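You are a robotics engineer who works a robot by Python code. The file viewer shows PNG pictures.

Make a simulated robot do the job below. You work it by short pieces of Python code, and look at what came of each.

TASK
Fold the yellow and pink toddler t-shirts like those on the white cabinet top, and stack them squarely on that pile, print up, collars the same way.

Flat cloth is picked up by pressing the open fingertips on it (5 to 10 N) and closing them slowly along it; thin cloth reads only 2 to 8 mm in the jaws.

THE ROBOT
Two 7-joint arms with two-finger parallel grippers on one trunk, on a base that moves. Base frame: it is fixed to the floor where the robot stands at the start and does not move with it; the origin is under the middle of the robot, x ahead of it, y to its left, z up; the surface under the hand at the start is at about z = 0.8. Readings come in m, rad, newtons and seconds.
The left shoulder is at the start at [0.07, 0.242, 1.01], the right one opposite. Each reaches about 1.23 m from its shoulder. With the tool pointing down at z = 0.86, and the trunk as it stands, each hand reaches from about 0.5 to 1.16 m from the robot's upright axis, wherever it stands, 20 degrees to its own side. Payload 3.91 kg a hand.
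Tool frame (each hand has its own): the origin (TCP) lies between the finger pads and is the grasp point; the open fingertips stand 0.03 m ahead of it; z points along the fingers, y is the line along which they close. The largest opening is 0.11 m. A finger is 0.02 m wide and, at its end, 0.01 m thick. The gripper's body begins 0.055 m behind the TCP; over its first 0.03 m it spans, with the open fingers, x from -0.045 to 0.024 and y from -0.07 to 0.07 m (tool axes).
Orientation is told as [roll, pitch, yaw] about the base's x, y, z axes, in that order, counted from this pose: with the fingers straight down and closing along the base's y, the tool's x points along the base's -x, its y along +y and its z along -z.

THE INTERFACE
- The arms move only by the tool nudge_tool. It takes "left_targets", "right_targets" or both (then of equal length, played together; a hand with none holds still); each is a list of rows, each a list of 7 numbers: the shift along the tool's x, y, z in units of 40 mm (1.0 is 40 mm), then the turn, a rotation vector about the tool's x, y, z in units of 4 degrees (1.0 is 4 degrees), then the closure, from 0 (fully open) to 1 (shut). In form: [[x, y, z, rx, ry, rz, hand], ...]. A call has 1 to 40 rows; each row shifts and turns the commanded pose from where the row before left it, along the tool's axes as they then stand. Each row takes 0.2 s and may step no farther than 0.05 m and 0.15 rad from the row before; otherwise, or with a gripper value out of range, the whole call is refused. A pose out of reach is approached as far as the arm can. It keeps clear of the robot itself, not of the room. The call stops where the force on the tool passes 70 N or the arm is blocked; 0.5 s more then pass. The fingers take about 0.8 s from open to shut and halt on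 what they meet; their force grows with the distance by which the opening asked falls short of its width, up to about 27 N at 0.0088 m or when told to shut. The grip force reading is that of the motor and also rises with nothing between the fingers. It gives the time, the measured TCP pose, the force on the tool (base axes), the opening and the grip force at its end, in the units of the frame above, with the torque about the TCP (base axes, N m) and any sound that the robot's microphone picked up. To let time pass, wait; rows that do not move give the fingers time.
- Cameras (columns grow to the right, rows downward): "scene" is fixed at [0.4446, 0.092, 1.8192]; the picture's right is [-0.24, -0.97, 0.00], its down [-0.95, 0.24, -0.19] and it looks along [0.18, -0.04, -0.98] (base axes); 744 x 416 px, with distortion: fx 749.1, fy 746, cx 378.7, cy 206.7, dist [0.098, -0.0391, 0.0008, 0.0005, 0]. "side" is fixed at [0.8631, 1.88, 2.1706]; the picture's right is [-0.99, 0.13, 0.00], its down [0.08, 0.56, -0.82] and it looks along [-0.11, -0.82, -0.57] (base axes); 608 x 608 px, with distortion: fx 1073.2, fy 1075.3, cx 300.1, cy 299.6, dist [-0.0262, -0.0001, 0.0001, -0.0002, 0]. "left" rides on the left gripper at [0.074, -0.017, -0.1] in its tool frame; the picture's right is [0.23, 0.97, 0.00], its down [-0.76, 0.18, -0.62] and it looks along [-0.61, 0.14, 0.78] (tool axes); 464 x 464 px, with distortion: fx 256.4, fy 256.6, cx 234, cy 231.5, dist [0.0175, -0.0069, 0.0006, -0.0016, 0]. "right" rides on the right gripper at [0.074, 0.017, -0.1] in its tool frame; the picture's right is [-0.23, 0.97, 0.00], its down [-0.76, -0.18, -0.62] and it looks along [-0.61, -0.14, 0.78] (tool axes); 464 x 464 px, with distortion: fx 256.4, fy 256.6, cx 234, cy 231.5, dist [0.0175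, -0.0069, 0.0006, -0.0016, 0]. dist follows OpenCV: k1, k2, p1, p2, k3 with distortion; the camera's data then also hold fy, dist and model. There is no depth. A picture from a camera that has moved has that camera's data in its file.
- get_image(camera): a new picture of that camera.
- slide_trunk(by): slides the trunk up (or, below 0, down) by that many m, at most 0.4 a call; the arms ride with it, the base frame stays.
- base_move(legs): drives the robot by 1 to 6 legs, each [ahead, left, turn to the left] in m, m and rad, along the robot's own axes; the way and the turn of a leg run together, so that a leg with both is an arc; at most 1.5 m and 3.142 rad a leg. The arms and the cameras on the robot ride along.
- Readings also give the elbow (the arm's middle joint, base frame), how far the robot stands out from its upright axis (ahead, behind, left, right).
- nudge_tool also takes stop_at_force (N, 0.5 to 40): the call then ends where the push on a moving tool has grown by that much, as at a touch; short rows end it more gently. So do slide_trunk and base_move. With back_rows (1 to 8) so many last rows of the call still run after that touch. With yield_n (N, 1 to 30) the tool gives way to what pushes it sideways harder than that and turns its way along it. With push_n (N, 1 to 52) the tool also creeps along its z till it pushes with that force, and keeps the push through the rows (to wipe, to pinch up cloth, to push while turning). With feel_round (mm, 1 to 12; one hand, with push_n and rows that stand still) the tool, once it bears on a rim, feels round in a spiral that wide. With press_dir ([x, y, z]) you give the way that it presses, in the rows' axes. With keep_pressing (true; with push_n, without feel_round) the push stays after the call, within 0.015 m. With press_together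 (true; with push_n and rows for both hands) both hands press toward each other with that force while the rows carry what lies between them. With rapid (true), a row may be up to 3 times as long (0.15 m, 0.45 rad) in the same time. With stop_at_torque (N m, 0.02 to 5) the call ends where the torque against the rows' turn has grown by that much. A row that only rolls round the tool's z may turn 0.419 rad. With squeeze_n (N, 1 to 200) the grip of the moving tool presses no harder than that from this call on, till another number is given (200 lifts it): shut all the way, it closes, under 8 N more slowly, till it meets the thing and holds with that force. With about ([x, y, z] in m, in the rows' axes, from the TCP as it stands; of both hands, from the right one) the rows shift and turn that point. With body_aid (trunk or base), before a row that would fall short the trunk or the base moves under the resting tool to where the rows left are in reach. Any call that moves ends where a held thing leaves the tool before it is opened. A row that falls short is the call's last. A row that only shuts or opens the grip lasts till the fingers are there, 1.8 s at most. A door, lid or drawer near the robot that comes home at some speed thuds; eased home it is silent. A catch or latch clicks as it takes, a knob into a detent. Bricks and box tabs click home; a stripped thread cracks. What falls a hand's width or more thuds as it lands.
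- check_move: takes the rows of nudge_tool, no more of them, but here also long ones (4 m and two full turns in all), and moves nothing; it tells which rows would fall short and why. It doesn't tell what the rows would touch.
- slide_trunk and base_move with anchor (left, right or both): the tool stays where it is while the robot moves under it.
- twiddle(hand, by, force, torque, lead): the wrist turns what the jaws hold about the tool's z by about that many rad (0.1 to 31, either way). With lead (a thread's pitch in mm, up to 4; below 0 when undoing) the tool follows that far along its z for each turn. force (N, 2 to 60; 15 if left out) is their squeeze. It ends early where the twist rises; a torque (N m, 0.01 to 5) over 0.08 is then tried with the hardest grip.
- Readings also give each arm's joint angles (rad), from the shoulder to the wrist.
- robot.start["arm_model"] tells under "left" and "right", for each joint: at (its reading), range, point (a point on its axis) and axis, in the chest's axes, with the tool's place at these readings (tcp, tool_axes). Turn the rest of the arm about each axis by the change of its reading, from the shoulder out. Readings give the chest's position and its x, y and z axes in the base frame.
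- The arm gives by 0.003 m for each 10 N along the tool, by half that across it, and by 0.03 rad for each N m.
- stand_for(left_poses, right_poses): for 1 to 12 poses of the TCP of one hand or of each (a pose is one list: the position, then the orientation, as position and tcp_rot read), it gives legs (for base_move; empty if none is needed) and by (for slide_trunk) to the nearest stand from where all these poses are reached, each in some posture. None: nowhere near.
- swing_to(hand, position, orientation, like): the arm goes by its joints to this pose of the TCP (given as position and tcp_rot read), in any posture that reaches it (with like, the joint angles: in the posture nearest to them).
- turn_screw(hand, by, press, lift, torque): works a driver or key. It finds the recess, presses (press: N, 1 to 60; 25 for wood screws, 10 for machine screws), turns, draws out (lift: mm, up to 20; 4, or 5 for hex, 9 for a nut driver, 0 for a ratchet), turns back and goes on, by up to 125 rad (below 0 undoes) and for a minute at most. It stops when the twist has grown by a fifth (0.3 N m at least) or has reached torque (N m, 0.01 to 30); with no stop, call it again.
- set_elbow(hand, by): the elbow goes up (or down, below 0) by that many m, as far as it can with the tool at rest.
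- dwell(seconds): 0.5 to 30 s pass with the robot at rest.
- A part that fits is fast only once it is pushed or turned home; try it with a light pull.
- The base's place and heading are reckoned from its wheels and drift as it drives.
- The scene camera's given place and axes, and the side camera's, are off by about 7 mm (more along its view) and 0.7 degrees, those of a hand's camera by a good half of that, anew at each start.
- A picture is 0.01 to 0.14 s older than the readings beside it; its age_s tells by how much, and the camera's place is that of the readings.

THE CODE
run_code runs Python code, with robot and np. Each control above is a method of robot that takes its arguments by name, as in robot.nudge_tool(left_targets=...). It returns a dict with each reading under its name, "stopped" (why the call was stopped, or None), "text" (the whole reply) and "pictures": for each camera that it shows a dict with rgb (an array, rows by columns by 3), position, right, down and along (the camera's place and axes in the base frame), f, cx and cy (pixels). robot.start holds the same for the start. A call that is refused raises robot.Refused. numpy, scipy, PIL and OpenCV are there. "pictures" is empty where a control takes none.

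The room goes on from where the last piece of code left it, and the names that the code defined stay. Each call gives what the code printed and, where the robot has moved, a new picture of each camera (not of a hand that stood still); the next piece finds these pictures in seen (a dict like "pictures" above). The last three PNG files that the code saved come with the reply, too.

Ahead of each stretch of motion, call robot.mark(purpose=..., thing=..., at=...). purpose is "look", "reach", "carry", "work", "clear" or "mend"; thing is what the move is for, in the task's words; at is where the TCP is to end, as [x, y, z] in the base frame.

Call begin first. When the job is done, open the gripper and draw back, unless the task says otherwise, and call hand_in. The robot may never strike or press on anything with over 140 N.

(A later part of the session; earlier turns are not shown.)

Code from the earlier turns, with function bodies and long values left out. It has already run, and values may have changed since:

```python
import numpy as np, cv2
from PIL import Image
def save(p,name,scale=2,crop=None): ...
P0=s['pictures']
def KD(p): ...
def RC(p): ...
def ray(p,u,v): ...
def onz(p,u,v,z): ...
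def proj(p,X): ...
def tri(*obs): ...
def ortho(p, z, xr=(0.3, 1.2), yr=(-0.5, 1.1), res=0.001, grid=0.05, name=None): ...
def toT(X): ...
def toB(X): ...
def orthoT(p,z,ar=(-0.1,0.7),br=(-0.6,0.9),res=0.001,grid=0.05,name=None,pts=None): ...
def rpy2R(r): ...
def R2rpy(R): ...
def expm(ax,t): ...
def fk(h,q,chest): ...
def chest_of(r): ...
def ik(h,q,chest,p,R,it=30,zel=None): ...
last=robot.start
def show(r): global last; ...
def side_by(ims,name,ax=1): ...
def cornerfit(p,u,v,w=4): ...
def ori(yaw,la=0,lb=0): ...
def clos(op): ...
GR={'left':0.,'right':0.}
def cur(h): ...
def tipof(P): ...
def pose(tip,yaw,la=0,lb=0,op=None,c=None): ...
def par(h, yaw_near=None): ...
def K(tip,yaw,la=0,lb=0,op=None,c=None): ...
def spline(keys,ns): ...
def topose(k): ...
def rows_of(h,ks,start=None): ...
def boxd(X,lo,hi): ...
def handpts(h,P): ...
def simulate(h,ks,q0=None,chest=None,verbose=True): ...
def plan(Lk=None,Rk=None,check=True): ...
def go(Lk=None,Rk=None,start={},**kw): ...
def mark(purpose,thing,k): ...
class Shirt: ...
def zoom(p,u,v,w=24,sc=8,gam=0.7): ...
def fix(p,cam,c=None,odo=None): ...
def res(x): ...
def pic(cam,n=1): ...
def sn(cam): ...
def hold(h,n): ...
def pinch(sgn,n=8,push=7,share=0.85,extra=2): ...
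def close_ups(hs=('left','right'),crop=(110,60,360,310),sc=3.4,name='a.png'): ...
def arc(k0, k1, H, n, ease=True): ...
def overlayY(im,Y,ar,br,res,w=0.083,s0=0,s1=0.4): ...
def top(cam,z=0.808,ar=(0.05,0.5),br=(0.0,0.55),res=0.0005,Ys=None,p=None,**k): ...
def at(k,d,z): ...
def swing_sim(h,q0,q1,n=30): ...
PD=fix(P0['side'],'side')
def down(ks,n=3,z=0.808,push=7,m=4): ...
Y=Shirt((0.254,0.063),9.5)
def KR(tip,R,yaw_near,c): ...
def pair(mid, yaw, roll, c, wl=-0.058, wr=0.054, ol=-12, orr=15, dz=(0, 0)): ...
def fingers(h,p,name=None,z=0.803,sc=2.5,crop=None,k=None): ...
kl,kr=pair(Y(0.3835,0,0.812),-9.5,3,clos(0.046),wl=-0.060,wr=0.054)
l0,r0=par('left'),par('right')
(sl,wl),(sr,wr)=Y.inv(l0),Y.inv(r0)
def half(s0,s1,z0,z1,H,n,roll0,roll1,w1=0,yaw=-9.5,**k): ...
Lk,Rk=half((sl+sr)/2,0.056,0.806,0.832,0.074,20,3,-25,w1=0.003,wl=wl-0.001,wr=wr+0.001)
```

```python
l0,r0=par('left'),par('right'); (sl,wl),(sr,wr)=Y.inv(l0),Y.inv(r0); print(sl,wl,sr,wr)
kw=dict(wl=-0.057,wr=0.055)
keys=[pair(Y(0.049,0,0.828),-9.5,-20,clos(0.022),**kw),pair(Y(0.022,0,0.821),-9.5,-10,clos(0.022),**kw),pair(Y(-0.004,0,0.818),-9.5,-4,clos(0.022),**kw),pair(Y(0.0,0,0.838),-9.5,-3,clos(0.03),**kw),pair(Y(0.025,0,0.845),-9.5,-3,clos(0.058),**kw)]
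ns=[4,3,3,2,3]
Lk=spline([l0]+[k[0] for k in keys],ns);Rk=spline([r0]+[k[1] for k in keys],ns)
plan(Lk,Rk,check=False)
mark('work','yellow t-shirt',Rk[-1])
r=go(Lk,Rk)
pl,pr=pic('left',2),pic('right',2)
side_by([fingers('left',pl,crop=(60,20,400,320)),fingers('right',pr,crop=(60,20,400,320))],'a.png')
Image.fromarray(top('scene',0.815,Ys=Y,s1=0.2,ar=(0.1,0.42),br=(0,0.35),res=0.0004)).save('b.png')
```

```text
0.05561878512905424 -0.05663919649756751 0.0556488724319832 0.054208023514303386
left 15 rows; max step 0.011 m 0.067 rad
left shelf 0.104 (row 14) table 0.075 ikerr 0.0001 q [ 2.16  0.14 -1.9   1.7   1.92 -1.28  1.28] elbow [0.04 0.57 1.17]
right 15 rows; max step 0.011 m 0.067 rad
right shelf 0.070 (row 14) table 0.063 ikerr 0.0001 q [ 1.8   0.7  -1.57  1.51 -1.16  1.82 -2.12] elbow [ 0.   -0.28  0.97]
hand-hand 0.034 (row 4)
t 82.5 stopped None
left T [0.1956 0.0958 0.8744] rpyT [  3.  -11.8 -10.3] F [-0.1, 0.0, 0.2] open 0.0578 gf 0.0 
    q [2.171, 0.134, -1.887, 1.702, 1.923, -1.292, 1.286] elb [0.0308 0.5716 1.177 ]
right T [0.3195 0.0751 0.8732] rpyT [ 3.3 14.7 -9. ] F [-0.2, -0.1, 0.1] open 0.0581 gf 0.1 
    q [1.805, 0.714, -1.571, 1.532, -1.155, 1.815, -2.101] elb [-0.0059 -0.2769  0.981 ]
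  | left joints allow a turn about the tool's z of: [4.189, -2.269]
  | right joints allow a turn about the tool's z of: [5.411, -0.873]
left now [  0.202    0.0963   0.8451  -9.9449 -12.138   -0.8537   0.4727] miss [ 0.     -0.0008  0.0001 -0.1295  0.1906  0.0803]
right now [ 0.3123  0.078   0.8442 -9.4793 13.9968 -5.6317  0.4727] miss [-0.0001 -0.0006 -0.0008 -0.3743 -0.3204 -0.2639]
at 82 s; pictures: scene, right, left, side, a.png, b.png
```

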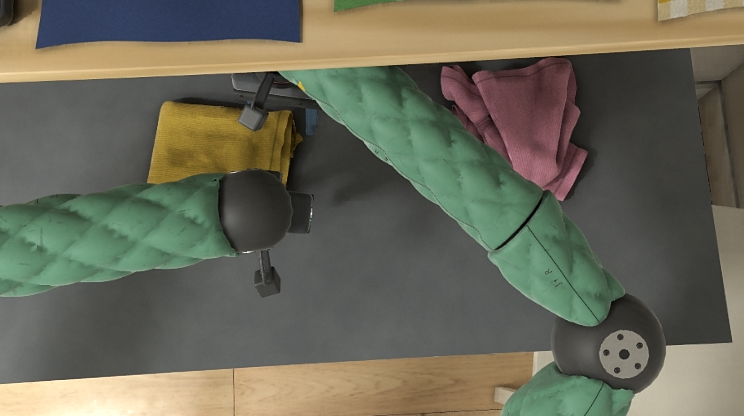

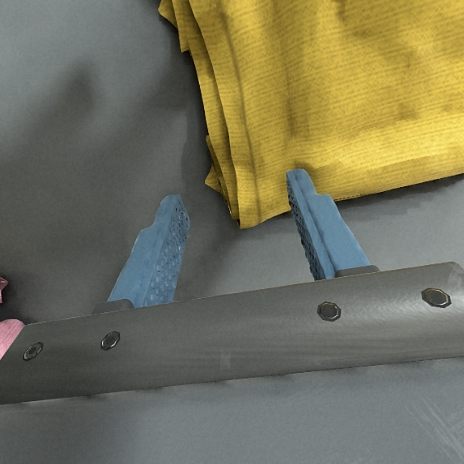

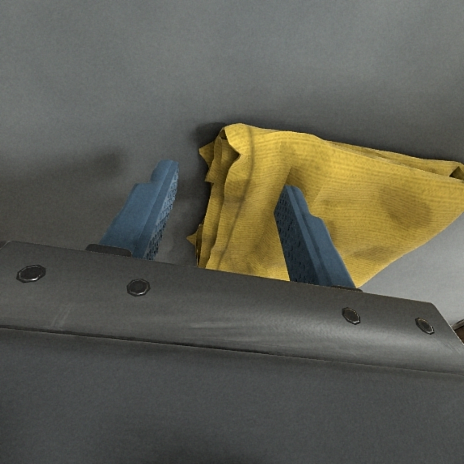

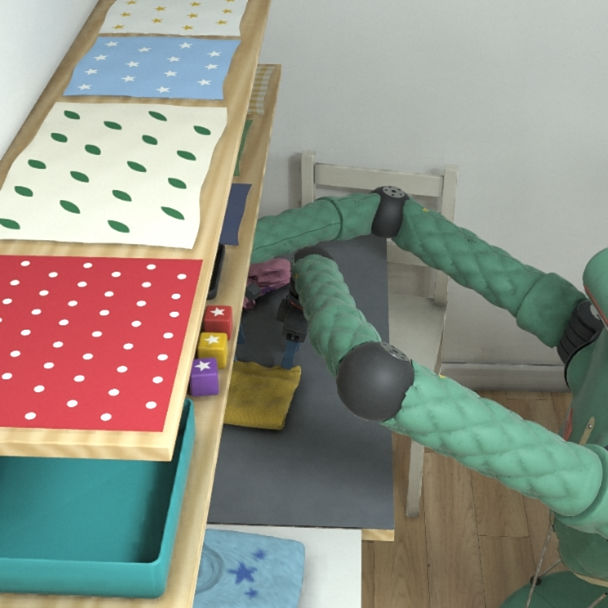

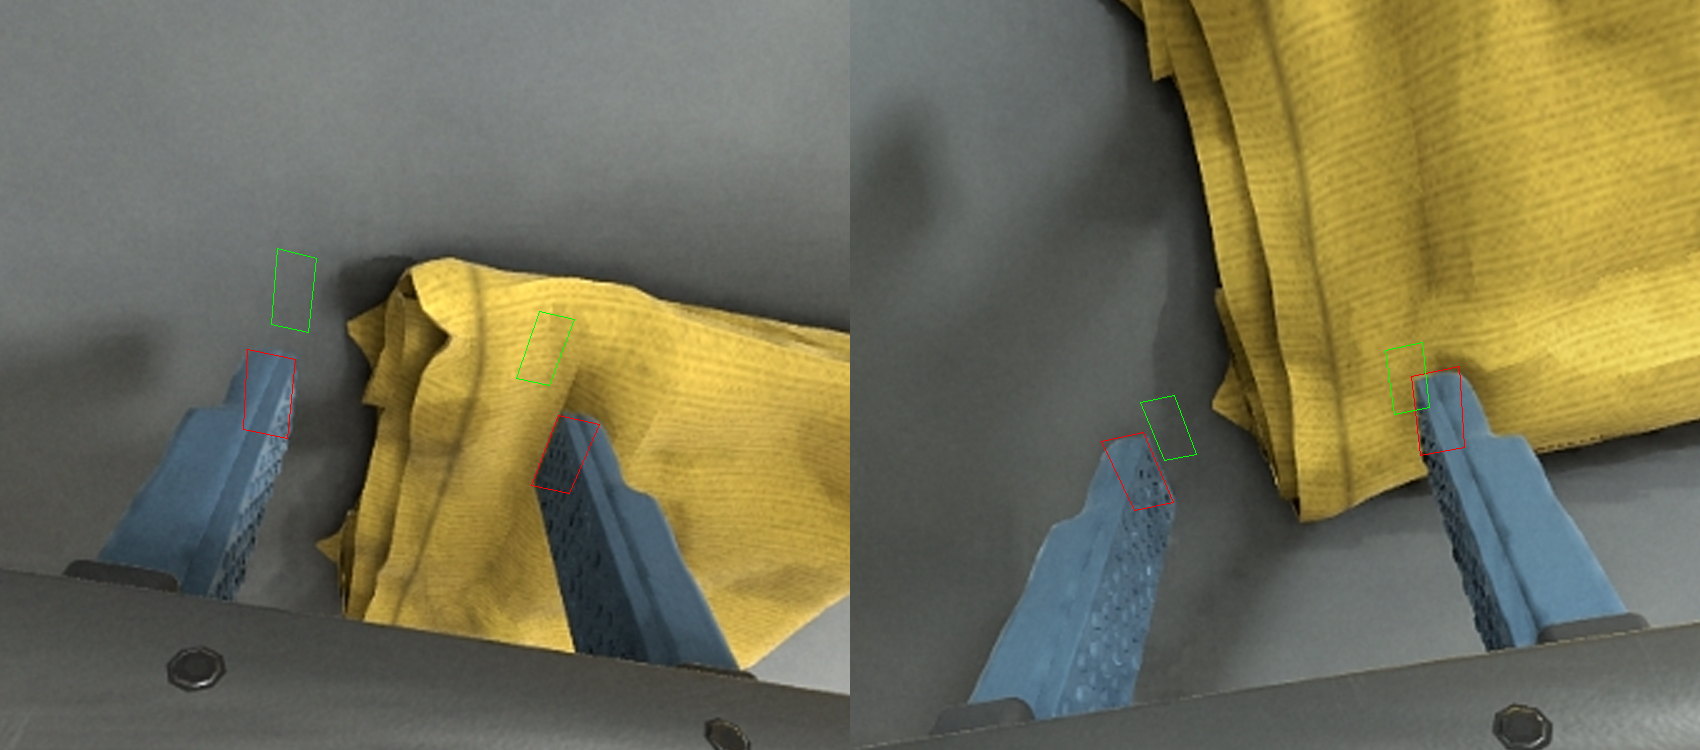

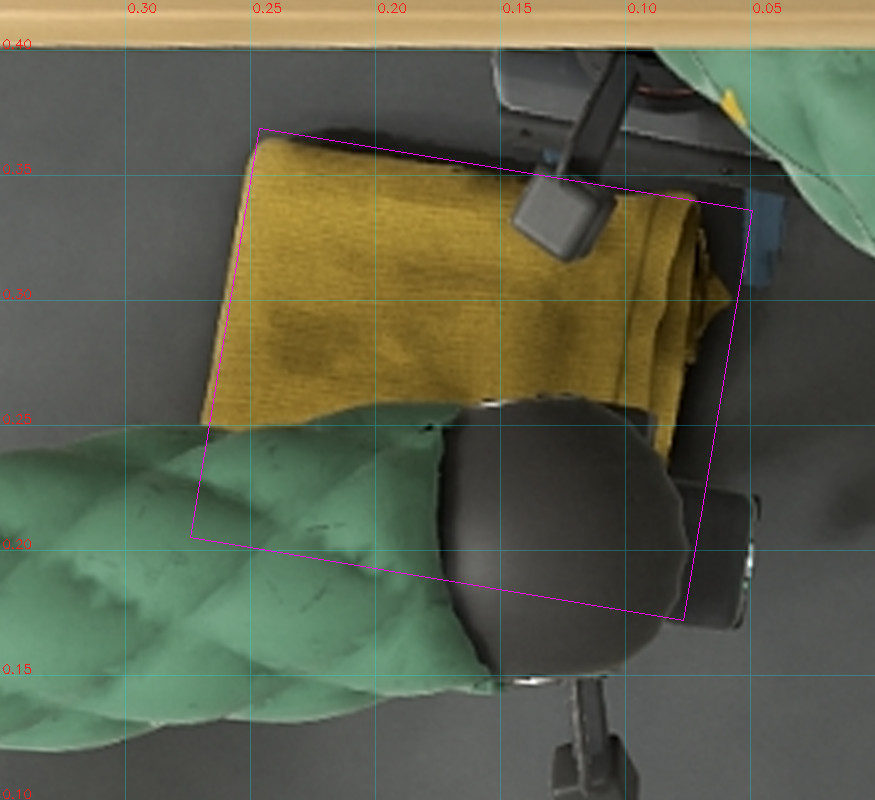

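```python
def pairpath(keys,ns,c=1.,**kw):
    # keys: [a,b,z,yaw,roll(,closure)]
    ks=spline([np.array(k,float) for k in keys],ns); o=[pair(k[:3],k[3],k[4],c if len(k)<6 else k[5],**kw) for k in ks]
    return np.array([x[0] for x in o]),np.array([x[1] for x in o])
kw=dict(wl=-0.054,wr=0.055)
m0=Y(0.055,0,0.808)
out_keys=[[*m0,-9.5,-3],[0.250,0.085,0.85,-17,-20],[0.205,0.035,0.885,-48,-28],[0.145,0.03,0.94,-78,-24],[0.12,0.08,1.0,-90,-12],[0.12,0.3,1.01,-92,-10],[0.135,0.648,1.005,-92,-10]]
ns=[4,5,5,4,8,12]
Lk,Rk=pairpath(out_keys,ns,**kw)
lay=[out_keys[-1],[0.150,0.648,0.985,-92,-12],[0.20,0.647,0.962,-92,-17],[0.252,0.646,0.918,-92,-14],[0.282,0.645,0.88,-92,3],[0.29,0.645,0.866,-92,22]]
L2k,R2k=pairpath(lay,[3,4,4,4,4],**kw)
g0=pair(m0,-9.5,-3,1.,**kw)
La=np.vstack([spline([par('left'),g0[0]],[2]),Lk,L2k]);Ra=np.vstack([spline([par('right'),g0[1]],[2]),Rk,R2k])
plan(La,Ra)
idx=list(range(0,len(La),2))+[len(La)-1]
print(robot.check_move(left_targets=rows_of('left',La[idx]),right_targets=rows_of('right',Ra[idx]))['text'])
for h,ks in(('left',La),('right',Ra)):
    o=simulate(h,ks,verbose=False); print(h,[round(float((boxd(x[1],[0.255,-0.7,1.177],[0.7,1.1,1.46])-x[2]).min()),3) for x in o]); print(np.array([x[3] for x in o])[::6].round(2).tolist())
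```

```text
left 59 rows; max step 0.031 m 0.129 rad
left shelf 0.017 (row 51) table 0.080 ikerr 0.0001 q [ 1.93  0.92 -1.78  1.41  2.15 -1.92 -1.  ] elbow [-0.08  0.94  1.  ]
right 59 rows; max step 0.031 m 0.129 rad
right shelf 0.021 (row 52) table 0.072 ikerr 0.0001 q [ 1.78 -0.05 -1.53  1.03 -0.96  1.62 -0.35] elbow [0.1  0.11 0.99]
hand-hand 0.031 (row 8)
every row is in reach
every row is in reach
left [0.114, 0.12, 0.118, 0.119, 0.121, 0.124, 0.13, 0.139, 0.15, 0.161, 0.166, 0.164, 0.162, 0.16, 0.158, 0.154, 0.145, 0.133, 0.122, 0.117, 0.115, 0.113, 0.111, 0.109, 0.108, 0.107, 0.107, 0.107, 0.107, 0.106, 0.106, 0.105, 0.104, 0.103, 0.101, 0.1, 0.098, 0.097, 0.095, 0.094, 0.095, 0.093, 0.091, 0.088, 0.084, 0.076, 0.065, 0.052, 0.039, 0.028, 0.022, 0.017, 0.017, 0.025, 0.032, 0.039, 0.046, 0.054, 0.061]
[[0.04, 0.58, 1.16], [0.01, 0.5, 1.2], [0.0, 0.55, 1.22], [0.01, 0.66, 1.19], [-0.03, 0.79, 1.15], [-0.11, 0.93, 1.09], [-0.21, 1.01, 1.03], [-0.25, 1.03, 0.99], [-0.22, 1.02, 0.99], [-0.13, 0.98, 1.0]]
right [0.089, 0.107, 0.097, 0.089, 0.083, 0.077, 0.073, 0.069, 0.066, 0.063, 0.065, 0.072, 0.085, 0.1, 0.115, 0.127, 0.13, 0.125, 0.12, 0.117, 0.116, 0.115, 0.114, 0.113, 0.113, 0.113, 0.112, 0.112, 0.112, 0.112, 0.111, 0.11, 0.109, 0.108, 0.107, 0.105, 0.104, 0.102, 0.1, 0.099, 0.099, 0.098, 0.096, 0.093, 0.089, 0.083, 0.072, 0.059, 0.046, 0.035, 0.029, 0.023, 0.021, 0.028, 0.035, 0.041, 0.049, 0.056, 0.064]
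[[0.01, -0.27, 0.97], [-0.06, -0.35, 0.94], [-0.2, -0.44, 0.94], [-0.19, -0.43, 1.0], [-0.1, -0.34, 1.06], [-0.01, -0.21, 1.12], [0.04, -0.04, 1.15], [0.05, 0.04, 1.14], [0.06, 0.05, 1.12], [0.1, 0.07, 1.04]]
at 82 s; pictures: scene, side
```

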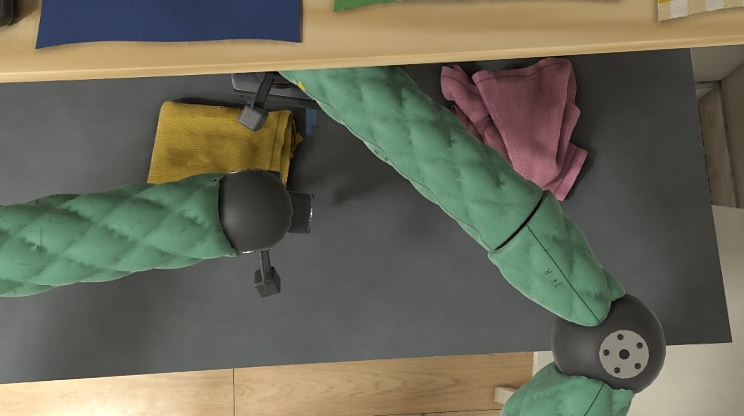

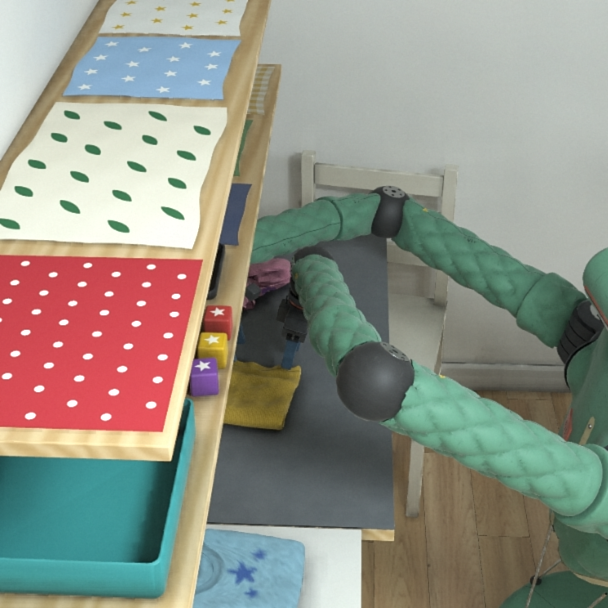

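```python
print('chair foot',toT(tri((fix(P0['scene'],'scene'),497,395),(PD,412,516))[0]), 'back top if b=-0.6..-0.7',[toT(onz(PD,451,167,z)) for z in(0.8,0.85,0.9,0.95)])
kl,kr=pair(Y(0.029,0,0.816),-9.5,-6,clos(0.058),wl=-0.054,wr=0.055)
mark('reach','yellow t-shirt',kr)
r=down({'left':kl,'right':kr},z=0.816,push=9,m=6)
close_ups(name='b.png')
```

```text
chair foot [-0.1104 -0.2987  0.0046] back top if b=-0.6..-0.7 [array([-0.1869, -0.8359,  0.8   ]), array([-0.1766, -0.7395,  0.85  ]), array([-0.1663, -0.6431,  0.9   ]), array([-0.156 , -0.5467,  0.95  ])]
t 83.6 stopped None
left T [0.1989 0.0996 0.8451] rpyT [  5.9 -12.1 -10.8] F [0.0, 0.3, 0.3] open 0.0578 gf 0.1 
    q [2.162, 0.112, -1.93, 1.712, 1.89, -1.286, 1.302] elb [0.034 0.56  1.173]
right T [0.3202 0.0784 0.8451] rpyT [ 5.9 15.1 -8. ] F [0.0, 0.4, 0.5] open 0.0581 gf 0.1 
    q [1.761, 0.728, -1.56, 1.548, -1.159, 1.765, -2.119] elb [-0.0058 -0.2829  0.963 ]
  | left joints allow a turn about the tool's z of: [4.189, -2.094]
  | right joints allow a turn about the tool's z of: [5.411, -0.873]
left now [  0.2056   0.1015   0.8159 -10.2004 -12.9487  -3.5769   0.4727] miss [ 0.0001  0.001  -0.0001 -0.0692 -0.1161  0.2697]
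right now [ 0.3129  0.0825  0.8163 -8.7454 14.0999 -8.0003  0.4727] miss [-0.0001 -0.      0.0003 -0.036   0.2466  0.2615]
t 85.0 stopped None
left T [0.2011 0.0994 0.8349] rpyT [  6.3 -12.1 -10.8] F [-1.3, 1.0, 7.1] open 0.0578 gf 0.1 
    q [2.15, 0.106, -1.937, 1.709, 1.878, -1.283, 1.306] elb [0.0387 0.5568 1.167 ]
right T [0.3174 0.0798 0.8354] rpyT [ 6.2 14.9 -8. ] F [2.4, -1.0, 7.9] open 0.0581 gf 0.0 
    q [1.747, 0.733, -1.56, 1.562, -1.169, 1.747, -2.115] elb [-0.0074 -0.2853  0.958 ]
  | left joints allow a turn about the tool's z of: [4.189, -2.094]
  | right joints allow a turn about the tool's z of: [5.411, -0.873]
left now [  0.2078   0.1015   0.8057 -10.1579 -13.0186  -3.9749   0.4727] miss [ 0.0022  0.     -0.0102  0.0426 -0.0699 -0.398 ]
right now [ 0.3103  0.0841  0.8066 -8.7709 13.8287 -8.2528  0.4727] miss [-0.0027  0.0015 -0.0097 -0.0255 -0.2712 -0.2525]
at 87 s; pictures: scene, right, left, side, b.png
```

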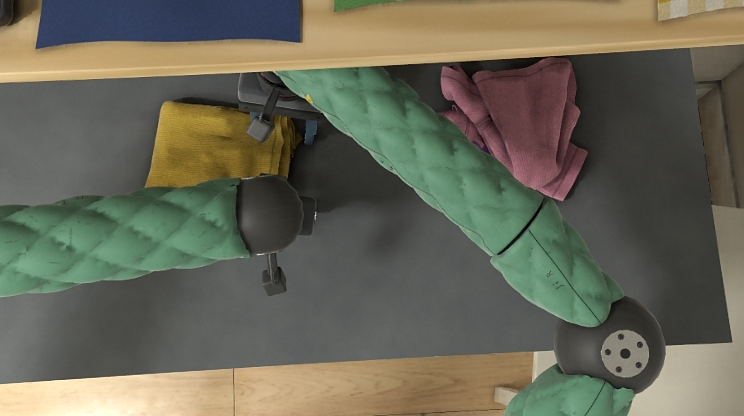

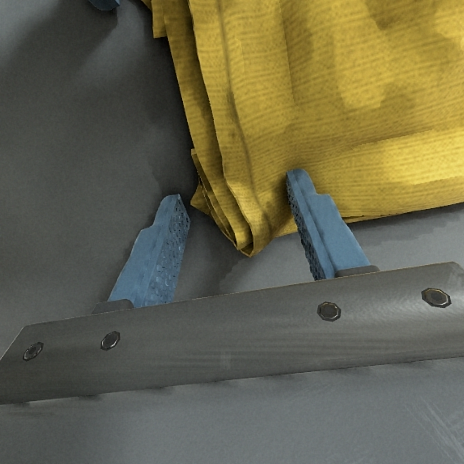

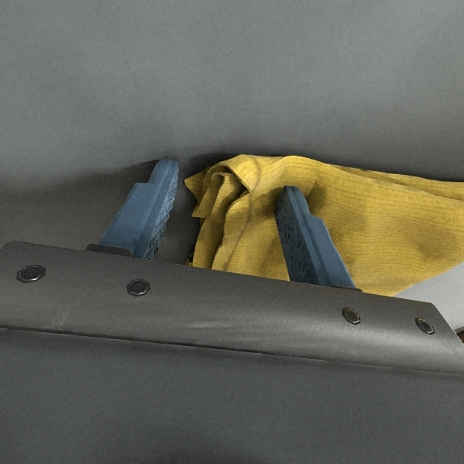

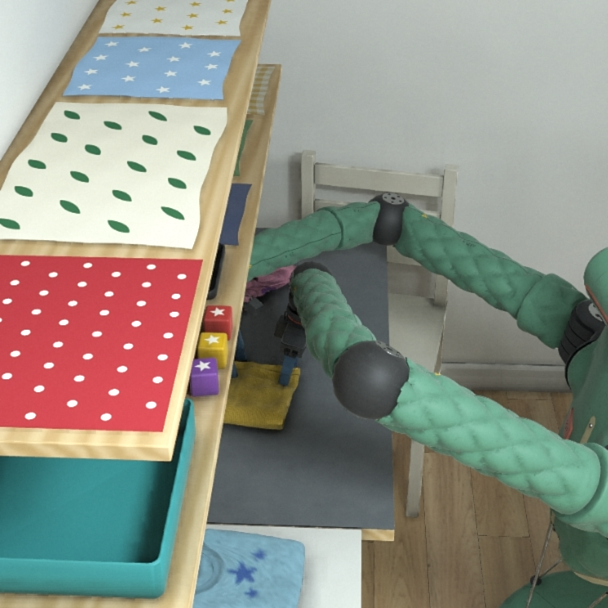

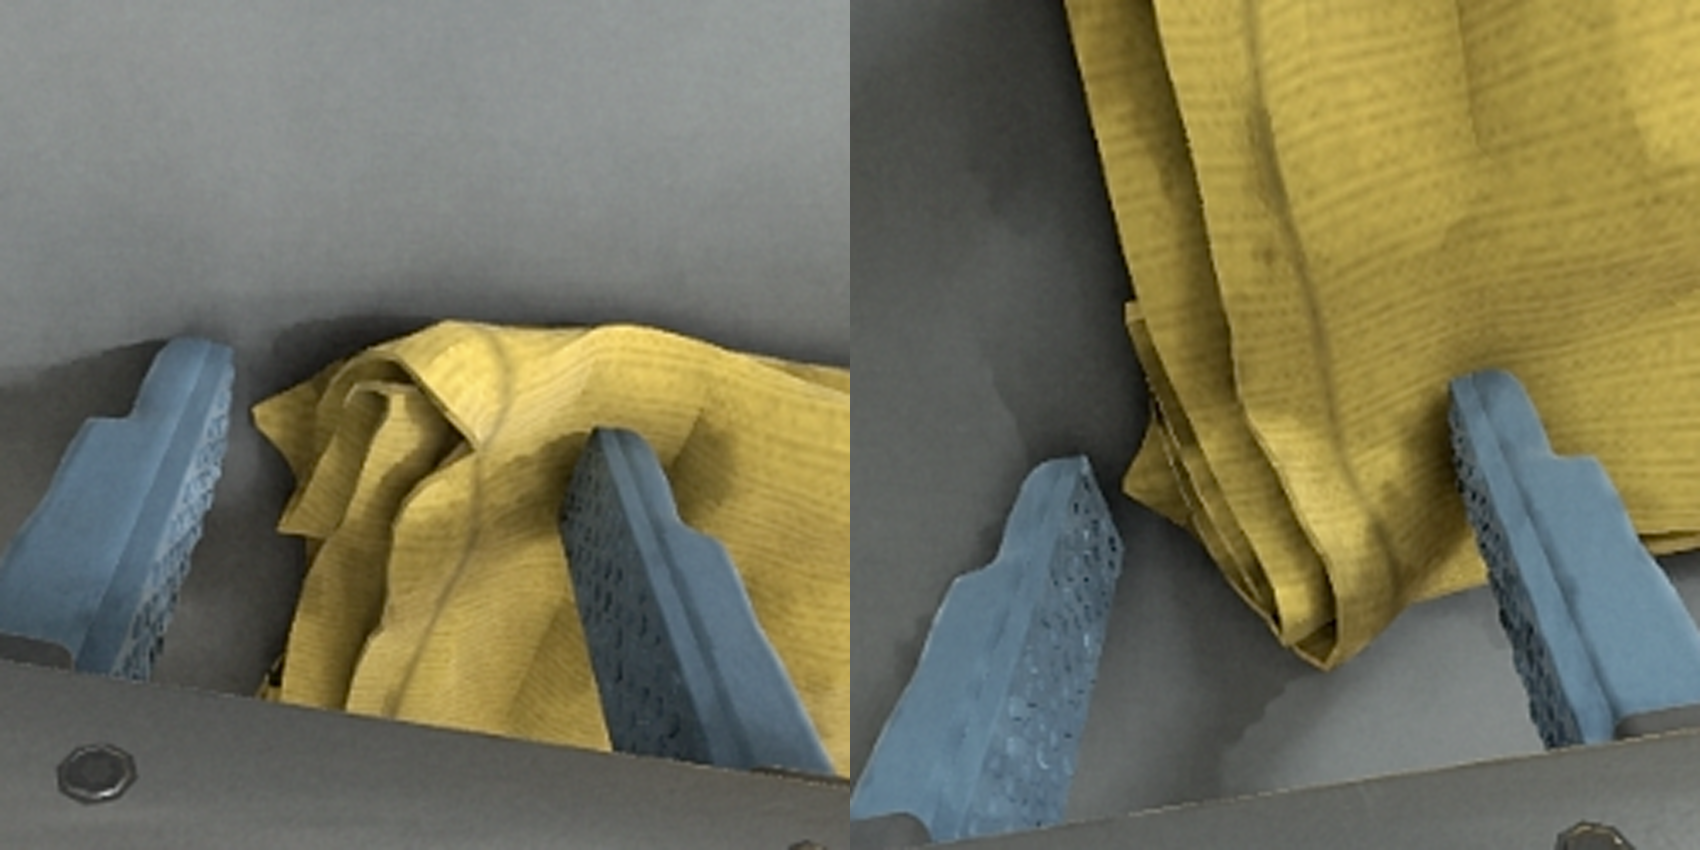

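```python
def pinch(sgn,n=8,push=7,share=0.9,extra=3,final=0.004,dz=0.0):
    kw={}
    for h,s in sgn.items():
        op=last[h+'_opening']; rows=[]; R=cur(h)[1]; d=s*R[:,1].copy(); d[2]=0; d/=np.linalg.norm(d)
        st=R.T@(d*share*(op-final)/2+[0,0,dz])/n/0.04
        for i in range(1,n+1): rows.append([*map(float,st),0,0,0,clos(op+(final-op)*i/n)])
        rows+=[[0,0,0,0,0,0,1.0]]*extra; kw[h+'_targets']=rows; GR[h]=1.
    r=robot.nudge_tool(push_n=push,**kw); show(r)
    for h in sgn: print(h,par(h))
    return r
mark('work','yellow t-shirt',par('right'))
r=pinch({'left':1,'right':1},n=11,push=9,share=0.95,final=0.008,dz=-0.001)
close_ups()
```

```text
t 90.3 stopped None
left T [0.2046 0.1212 0.8372] rpyT [  5.9 -12.  -10.7] F [0.4, -4.2, 9.8] open 0.0072 gf 19.5 
    q [2.149, 0.148, -1.937, 1.735, 1.869, -1.283, 1.297] elb [0.0374 0.5799 1.166 ]
right T [0.3217 0.102  0.8379] rpyT [ 6.  14.8 -7.6] F [-3.6, -2.0, 9.2] open 0.007 gf 17.3 
    q [1.745, 0.696, -1.553, 1.545, -1.169, 1.749, -2.101] elb [ 0.0048 -0.2688  0.959 ]
  | left joints allow a turn about the tool's z of: [4.189, -2.094]
  | right joints allow a turn about the tool's z of: [5.411, -0.873]
left [  0.2113   0.1231   0.808  -10.0345 -12.8255  -3.636    1.    ]
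right [ 0.3146  0.1061  0.8091 -8.3412 13.7991 -7.9679  1.    ]
at 92 s; pictures: scene, right, left, side, a.png
```

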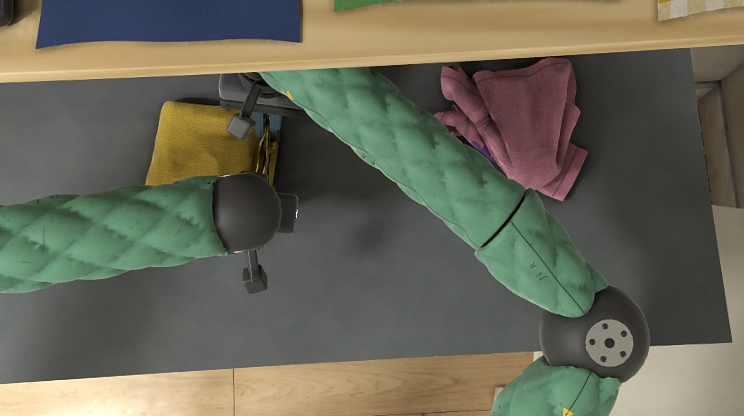

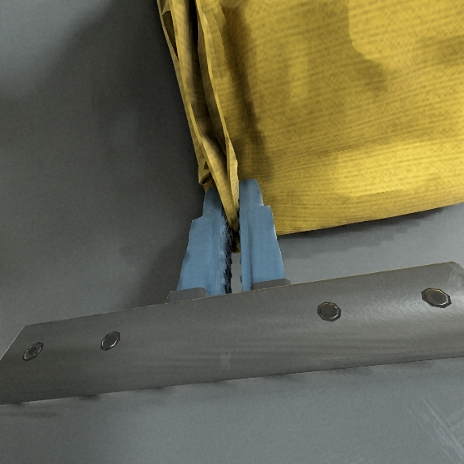

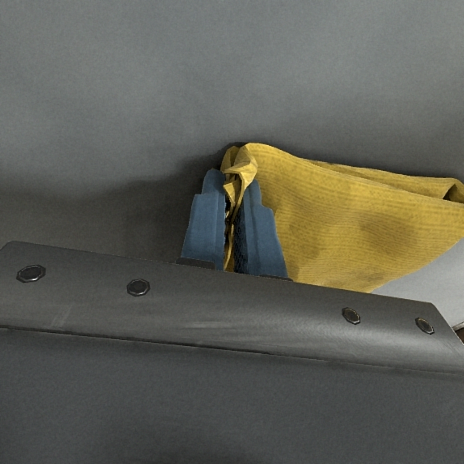

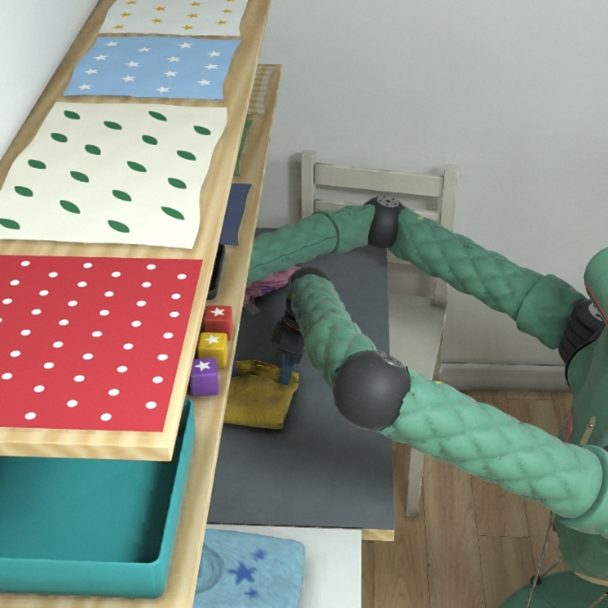

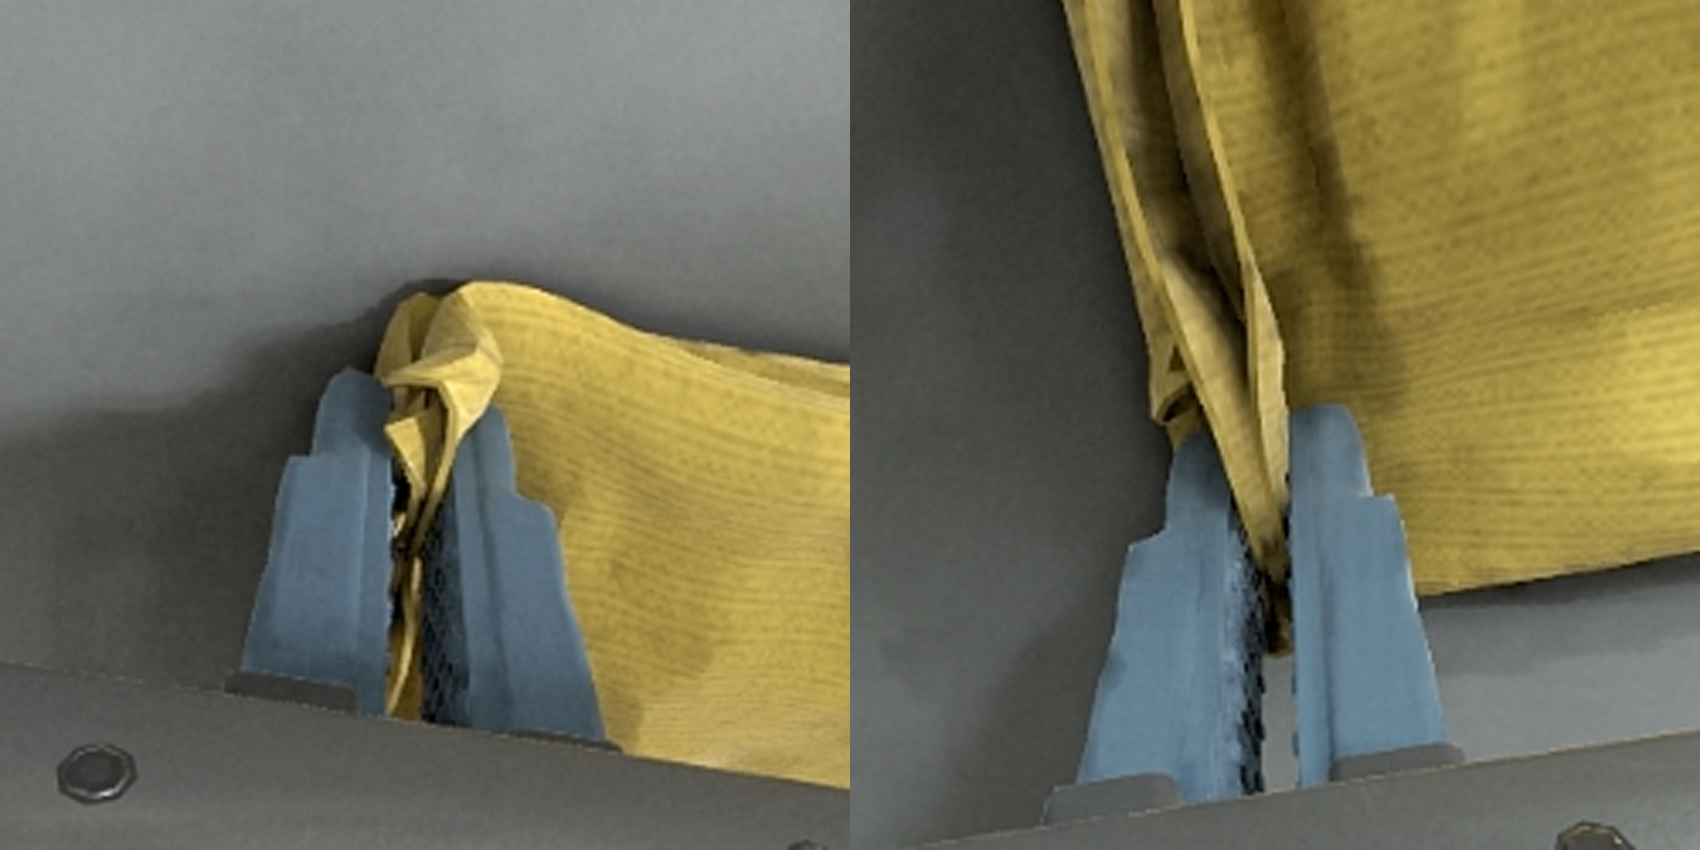

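```python
l0,r0=par('left'),par('right'); m0=(l0[:3]+r0[:3])/2; sep=np.linalg.norm((l0-r0)[:2]); print(m0,sep,Y.inv(l0),Y.inv(r0))
kw=dict(wl=-sep/2-0.001,wr=sep/2+0.001)
out_keys=[[*m0,-9.4,-6],[0.252,0.088,0.852,-16,-20],[0.205,0.035,0.888,-48,-28],[0.145,0.03,0.94,-78,-24],[0.12,0.08,1.0,-90,-12],[0.12,0.3,1.012,-92,-10],[0.125,0.648,1.012,-92,-10]]
ns=[5,5,5,5,8,12]
Lk,Rk=pairpath(out_keys,ns,**kw)
mark('carry','yellow t-shirt',K((0.29,0.59,0.866),-92,op=0))
r=go(Lk[:6],Rk[:6])
close_ups(crop=(60,0,420,330),sc=2.4)
save(pic('side',2),'b.png',6,(200,310,340,450))
```

```text
[0.2629 0.1146 0.8085] 0.10469493584318904 [ 0.0522 -0.0521] [0.0525 0.0526]
t 94.3 stopped None
left T [0.1868 0.0897 0.8823] rpyT [ 22.8 -11.  -24.3] F [0.9, -0.1, 0.2] open 0.0065 gf 17.1 
    q [2.239, 0.016, -1.939, 1.67, 1.866, -1.478, 1.11] elb [0.0111 0.5088 1.207 ]
right T [0.2997 0.0484 0.8825] rpyT [ 22.7  13.9 -14. ] F [-0.8, 0.8, 0.2] open 0.0062 gf 15.3 
    q [1.714, 0.876, -1.433, 1.642, -1.068, 1.573, -2.021] elb [-0.0576 -0.3426  0.94  ]
  | left joints allow a turn about the tool's z of: [4.014, -2.094]
  | right joints allow a turn about the tool's z of: [5.411, -1.047]
left now [  0.1964   0.0981   0.8552 -22.1226 -18.9418 -16.606    1.    ] miss [ 0.0001  0.0019 -0.0043 -0.0293 -0.0008 -0.2369]
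right now [  0.2961   0.0612   0.8556 -16.8411   7.2339 -25.4172   1.    ] miss [-0.0007  0.001  -0.0038 -0.0536  0.065   0.1214]
at 95 s; pictures: scene, right, left, side, a.png, b.png
```

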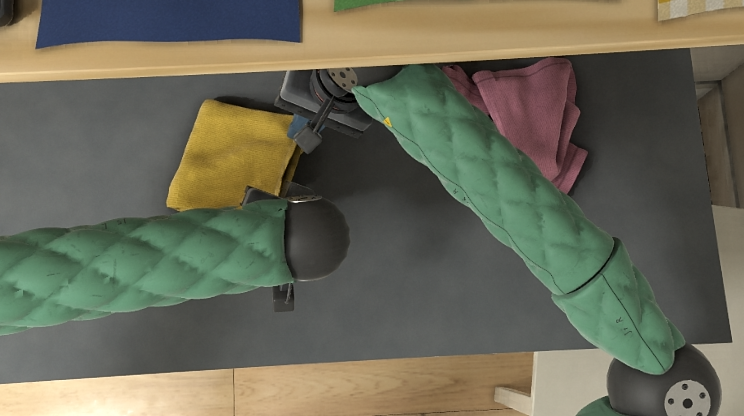

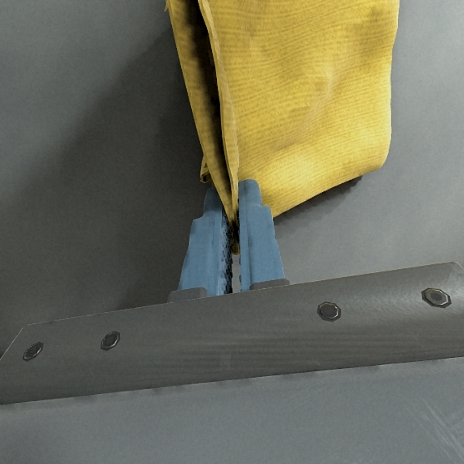

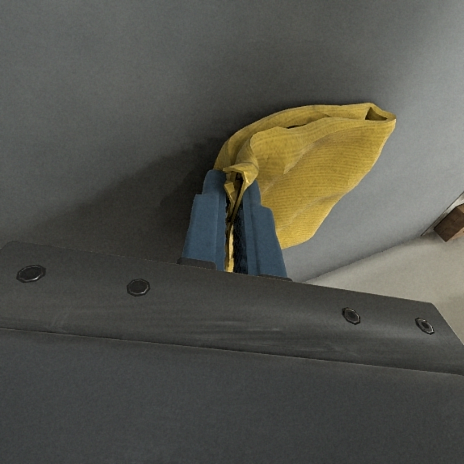

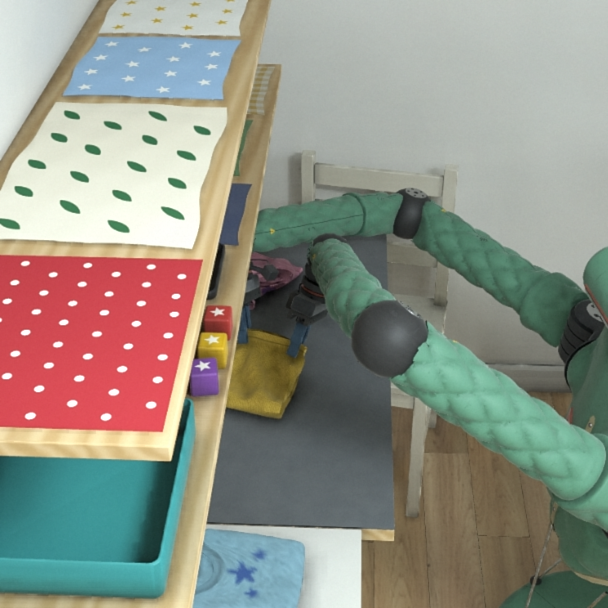

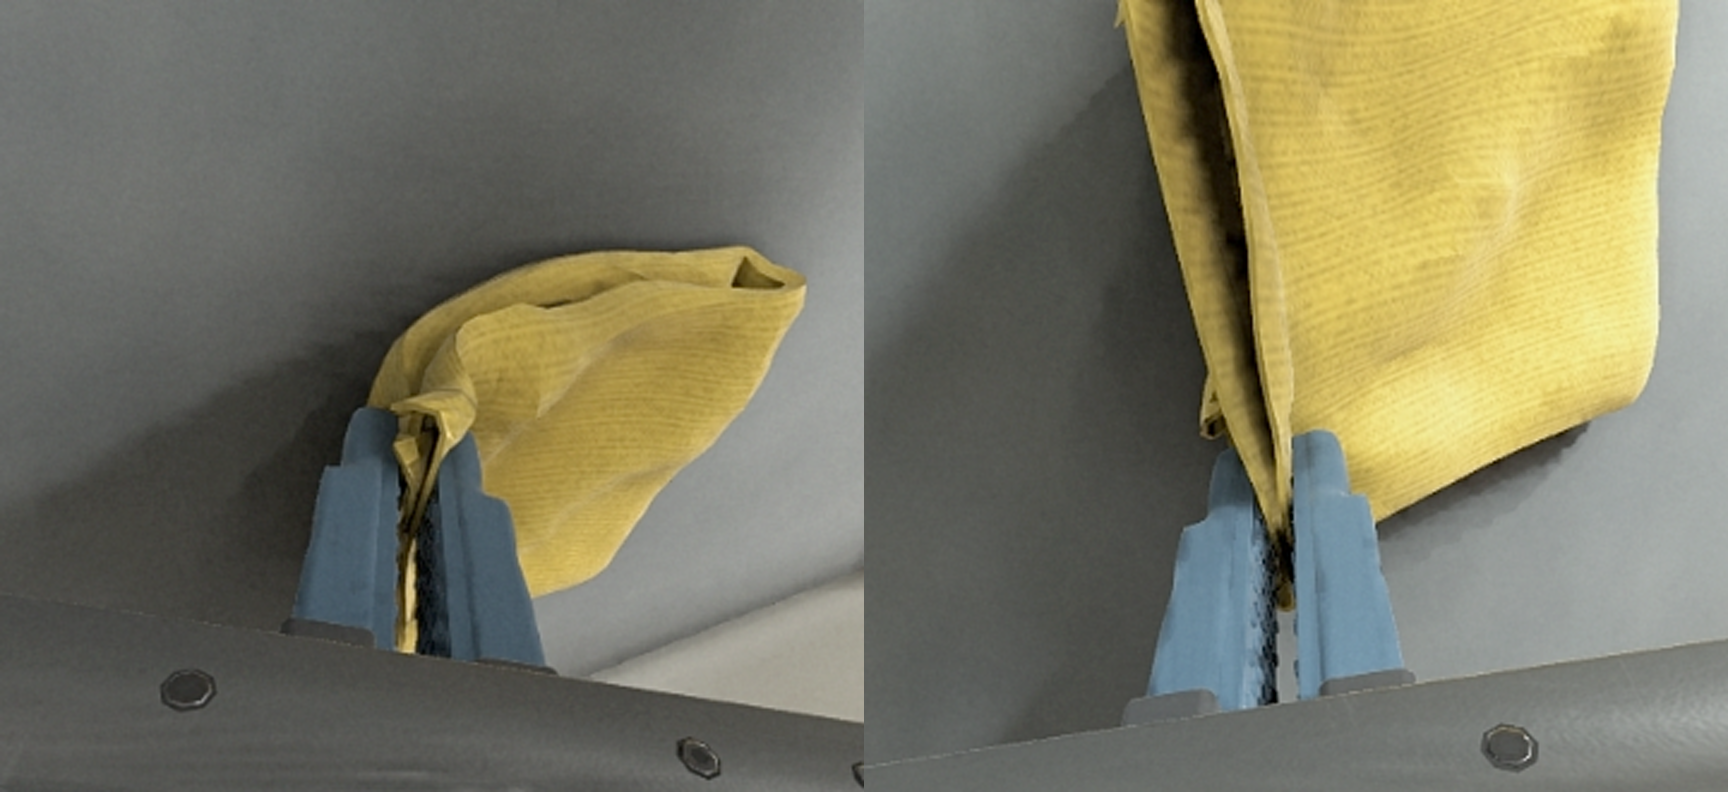

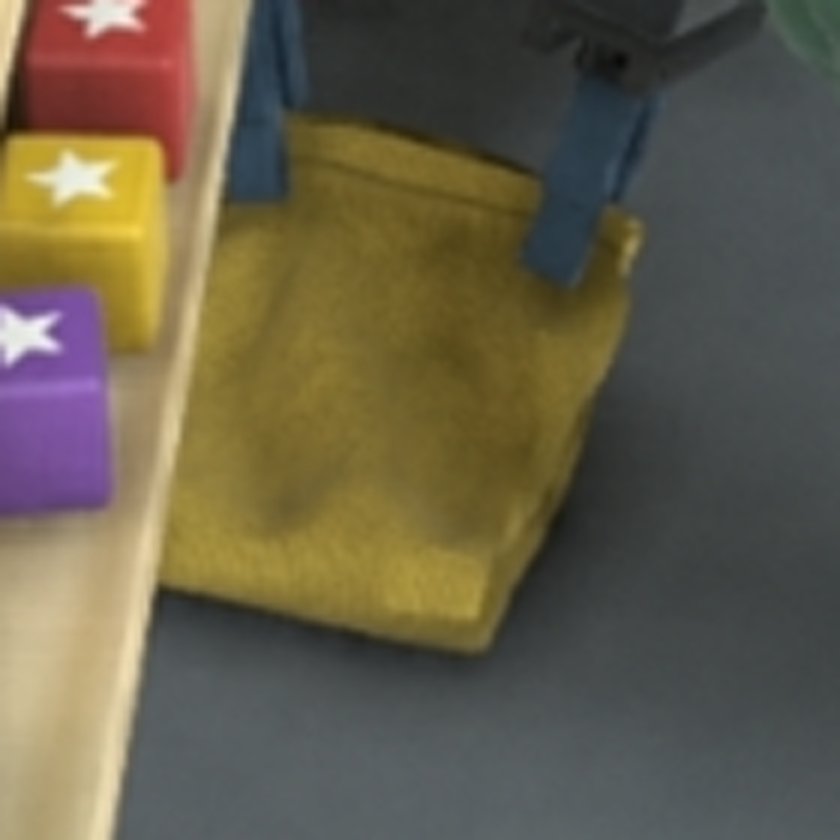

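```python
r=go(Lk[6:32],Rk[6:32])
close_ups(crop=(60,0,420,330),sc=2.4)
save(pic('side',2),'b.png',4,(200,330,450,600))
```

```text
t 100.5 stopped None
left T [0.1177 0.4733 1.0408] rpyT [ 10.4 -11.9 -94. ] F [0.0, -0.5, 0.1] open 0.0062 gf 16.5 
    q [2.183, 0.929, -1.573, 2.04, 2.049, -1.559, -0.44] elb [-0.1301  0.9452  1.084 ]
right T [0.1149 0.353  1.0413] rpyT [ 10.3  14.8 -89.3] F [0.0, 0.2, -0.1] open 0.0055 gf 26.8 
    q [2.087, 0.506, -1.459, 1.927, -1.178, 1.461, -0.077] elb [-0.0015 -0.1814  1.127 ]
  | left joints allow a turn about the tool's z of: [2.618, -3.84]
  | right joints allow a turn about the tool's z of: [4.014, -2.967]
left now [  0.1227   0.4669   1.0119 -92.8707  -9.6633  12.4824   1.    ] miss [ 0.0001 -0.0002 -0.0001  0.183  -0.2375  0.0855]
right now [  0.1202   0.3606   1.0128 -90.6625 -10.2536 -14.7434   1.    ] miss [ 0.0013  0.0002  0.0008  0.0176  0.0362 -0.0185]
at 101 s; pictures: scene, right, left, side, a.png, b.png
```

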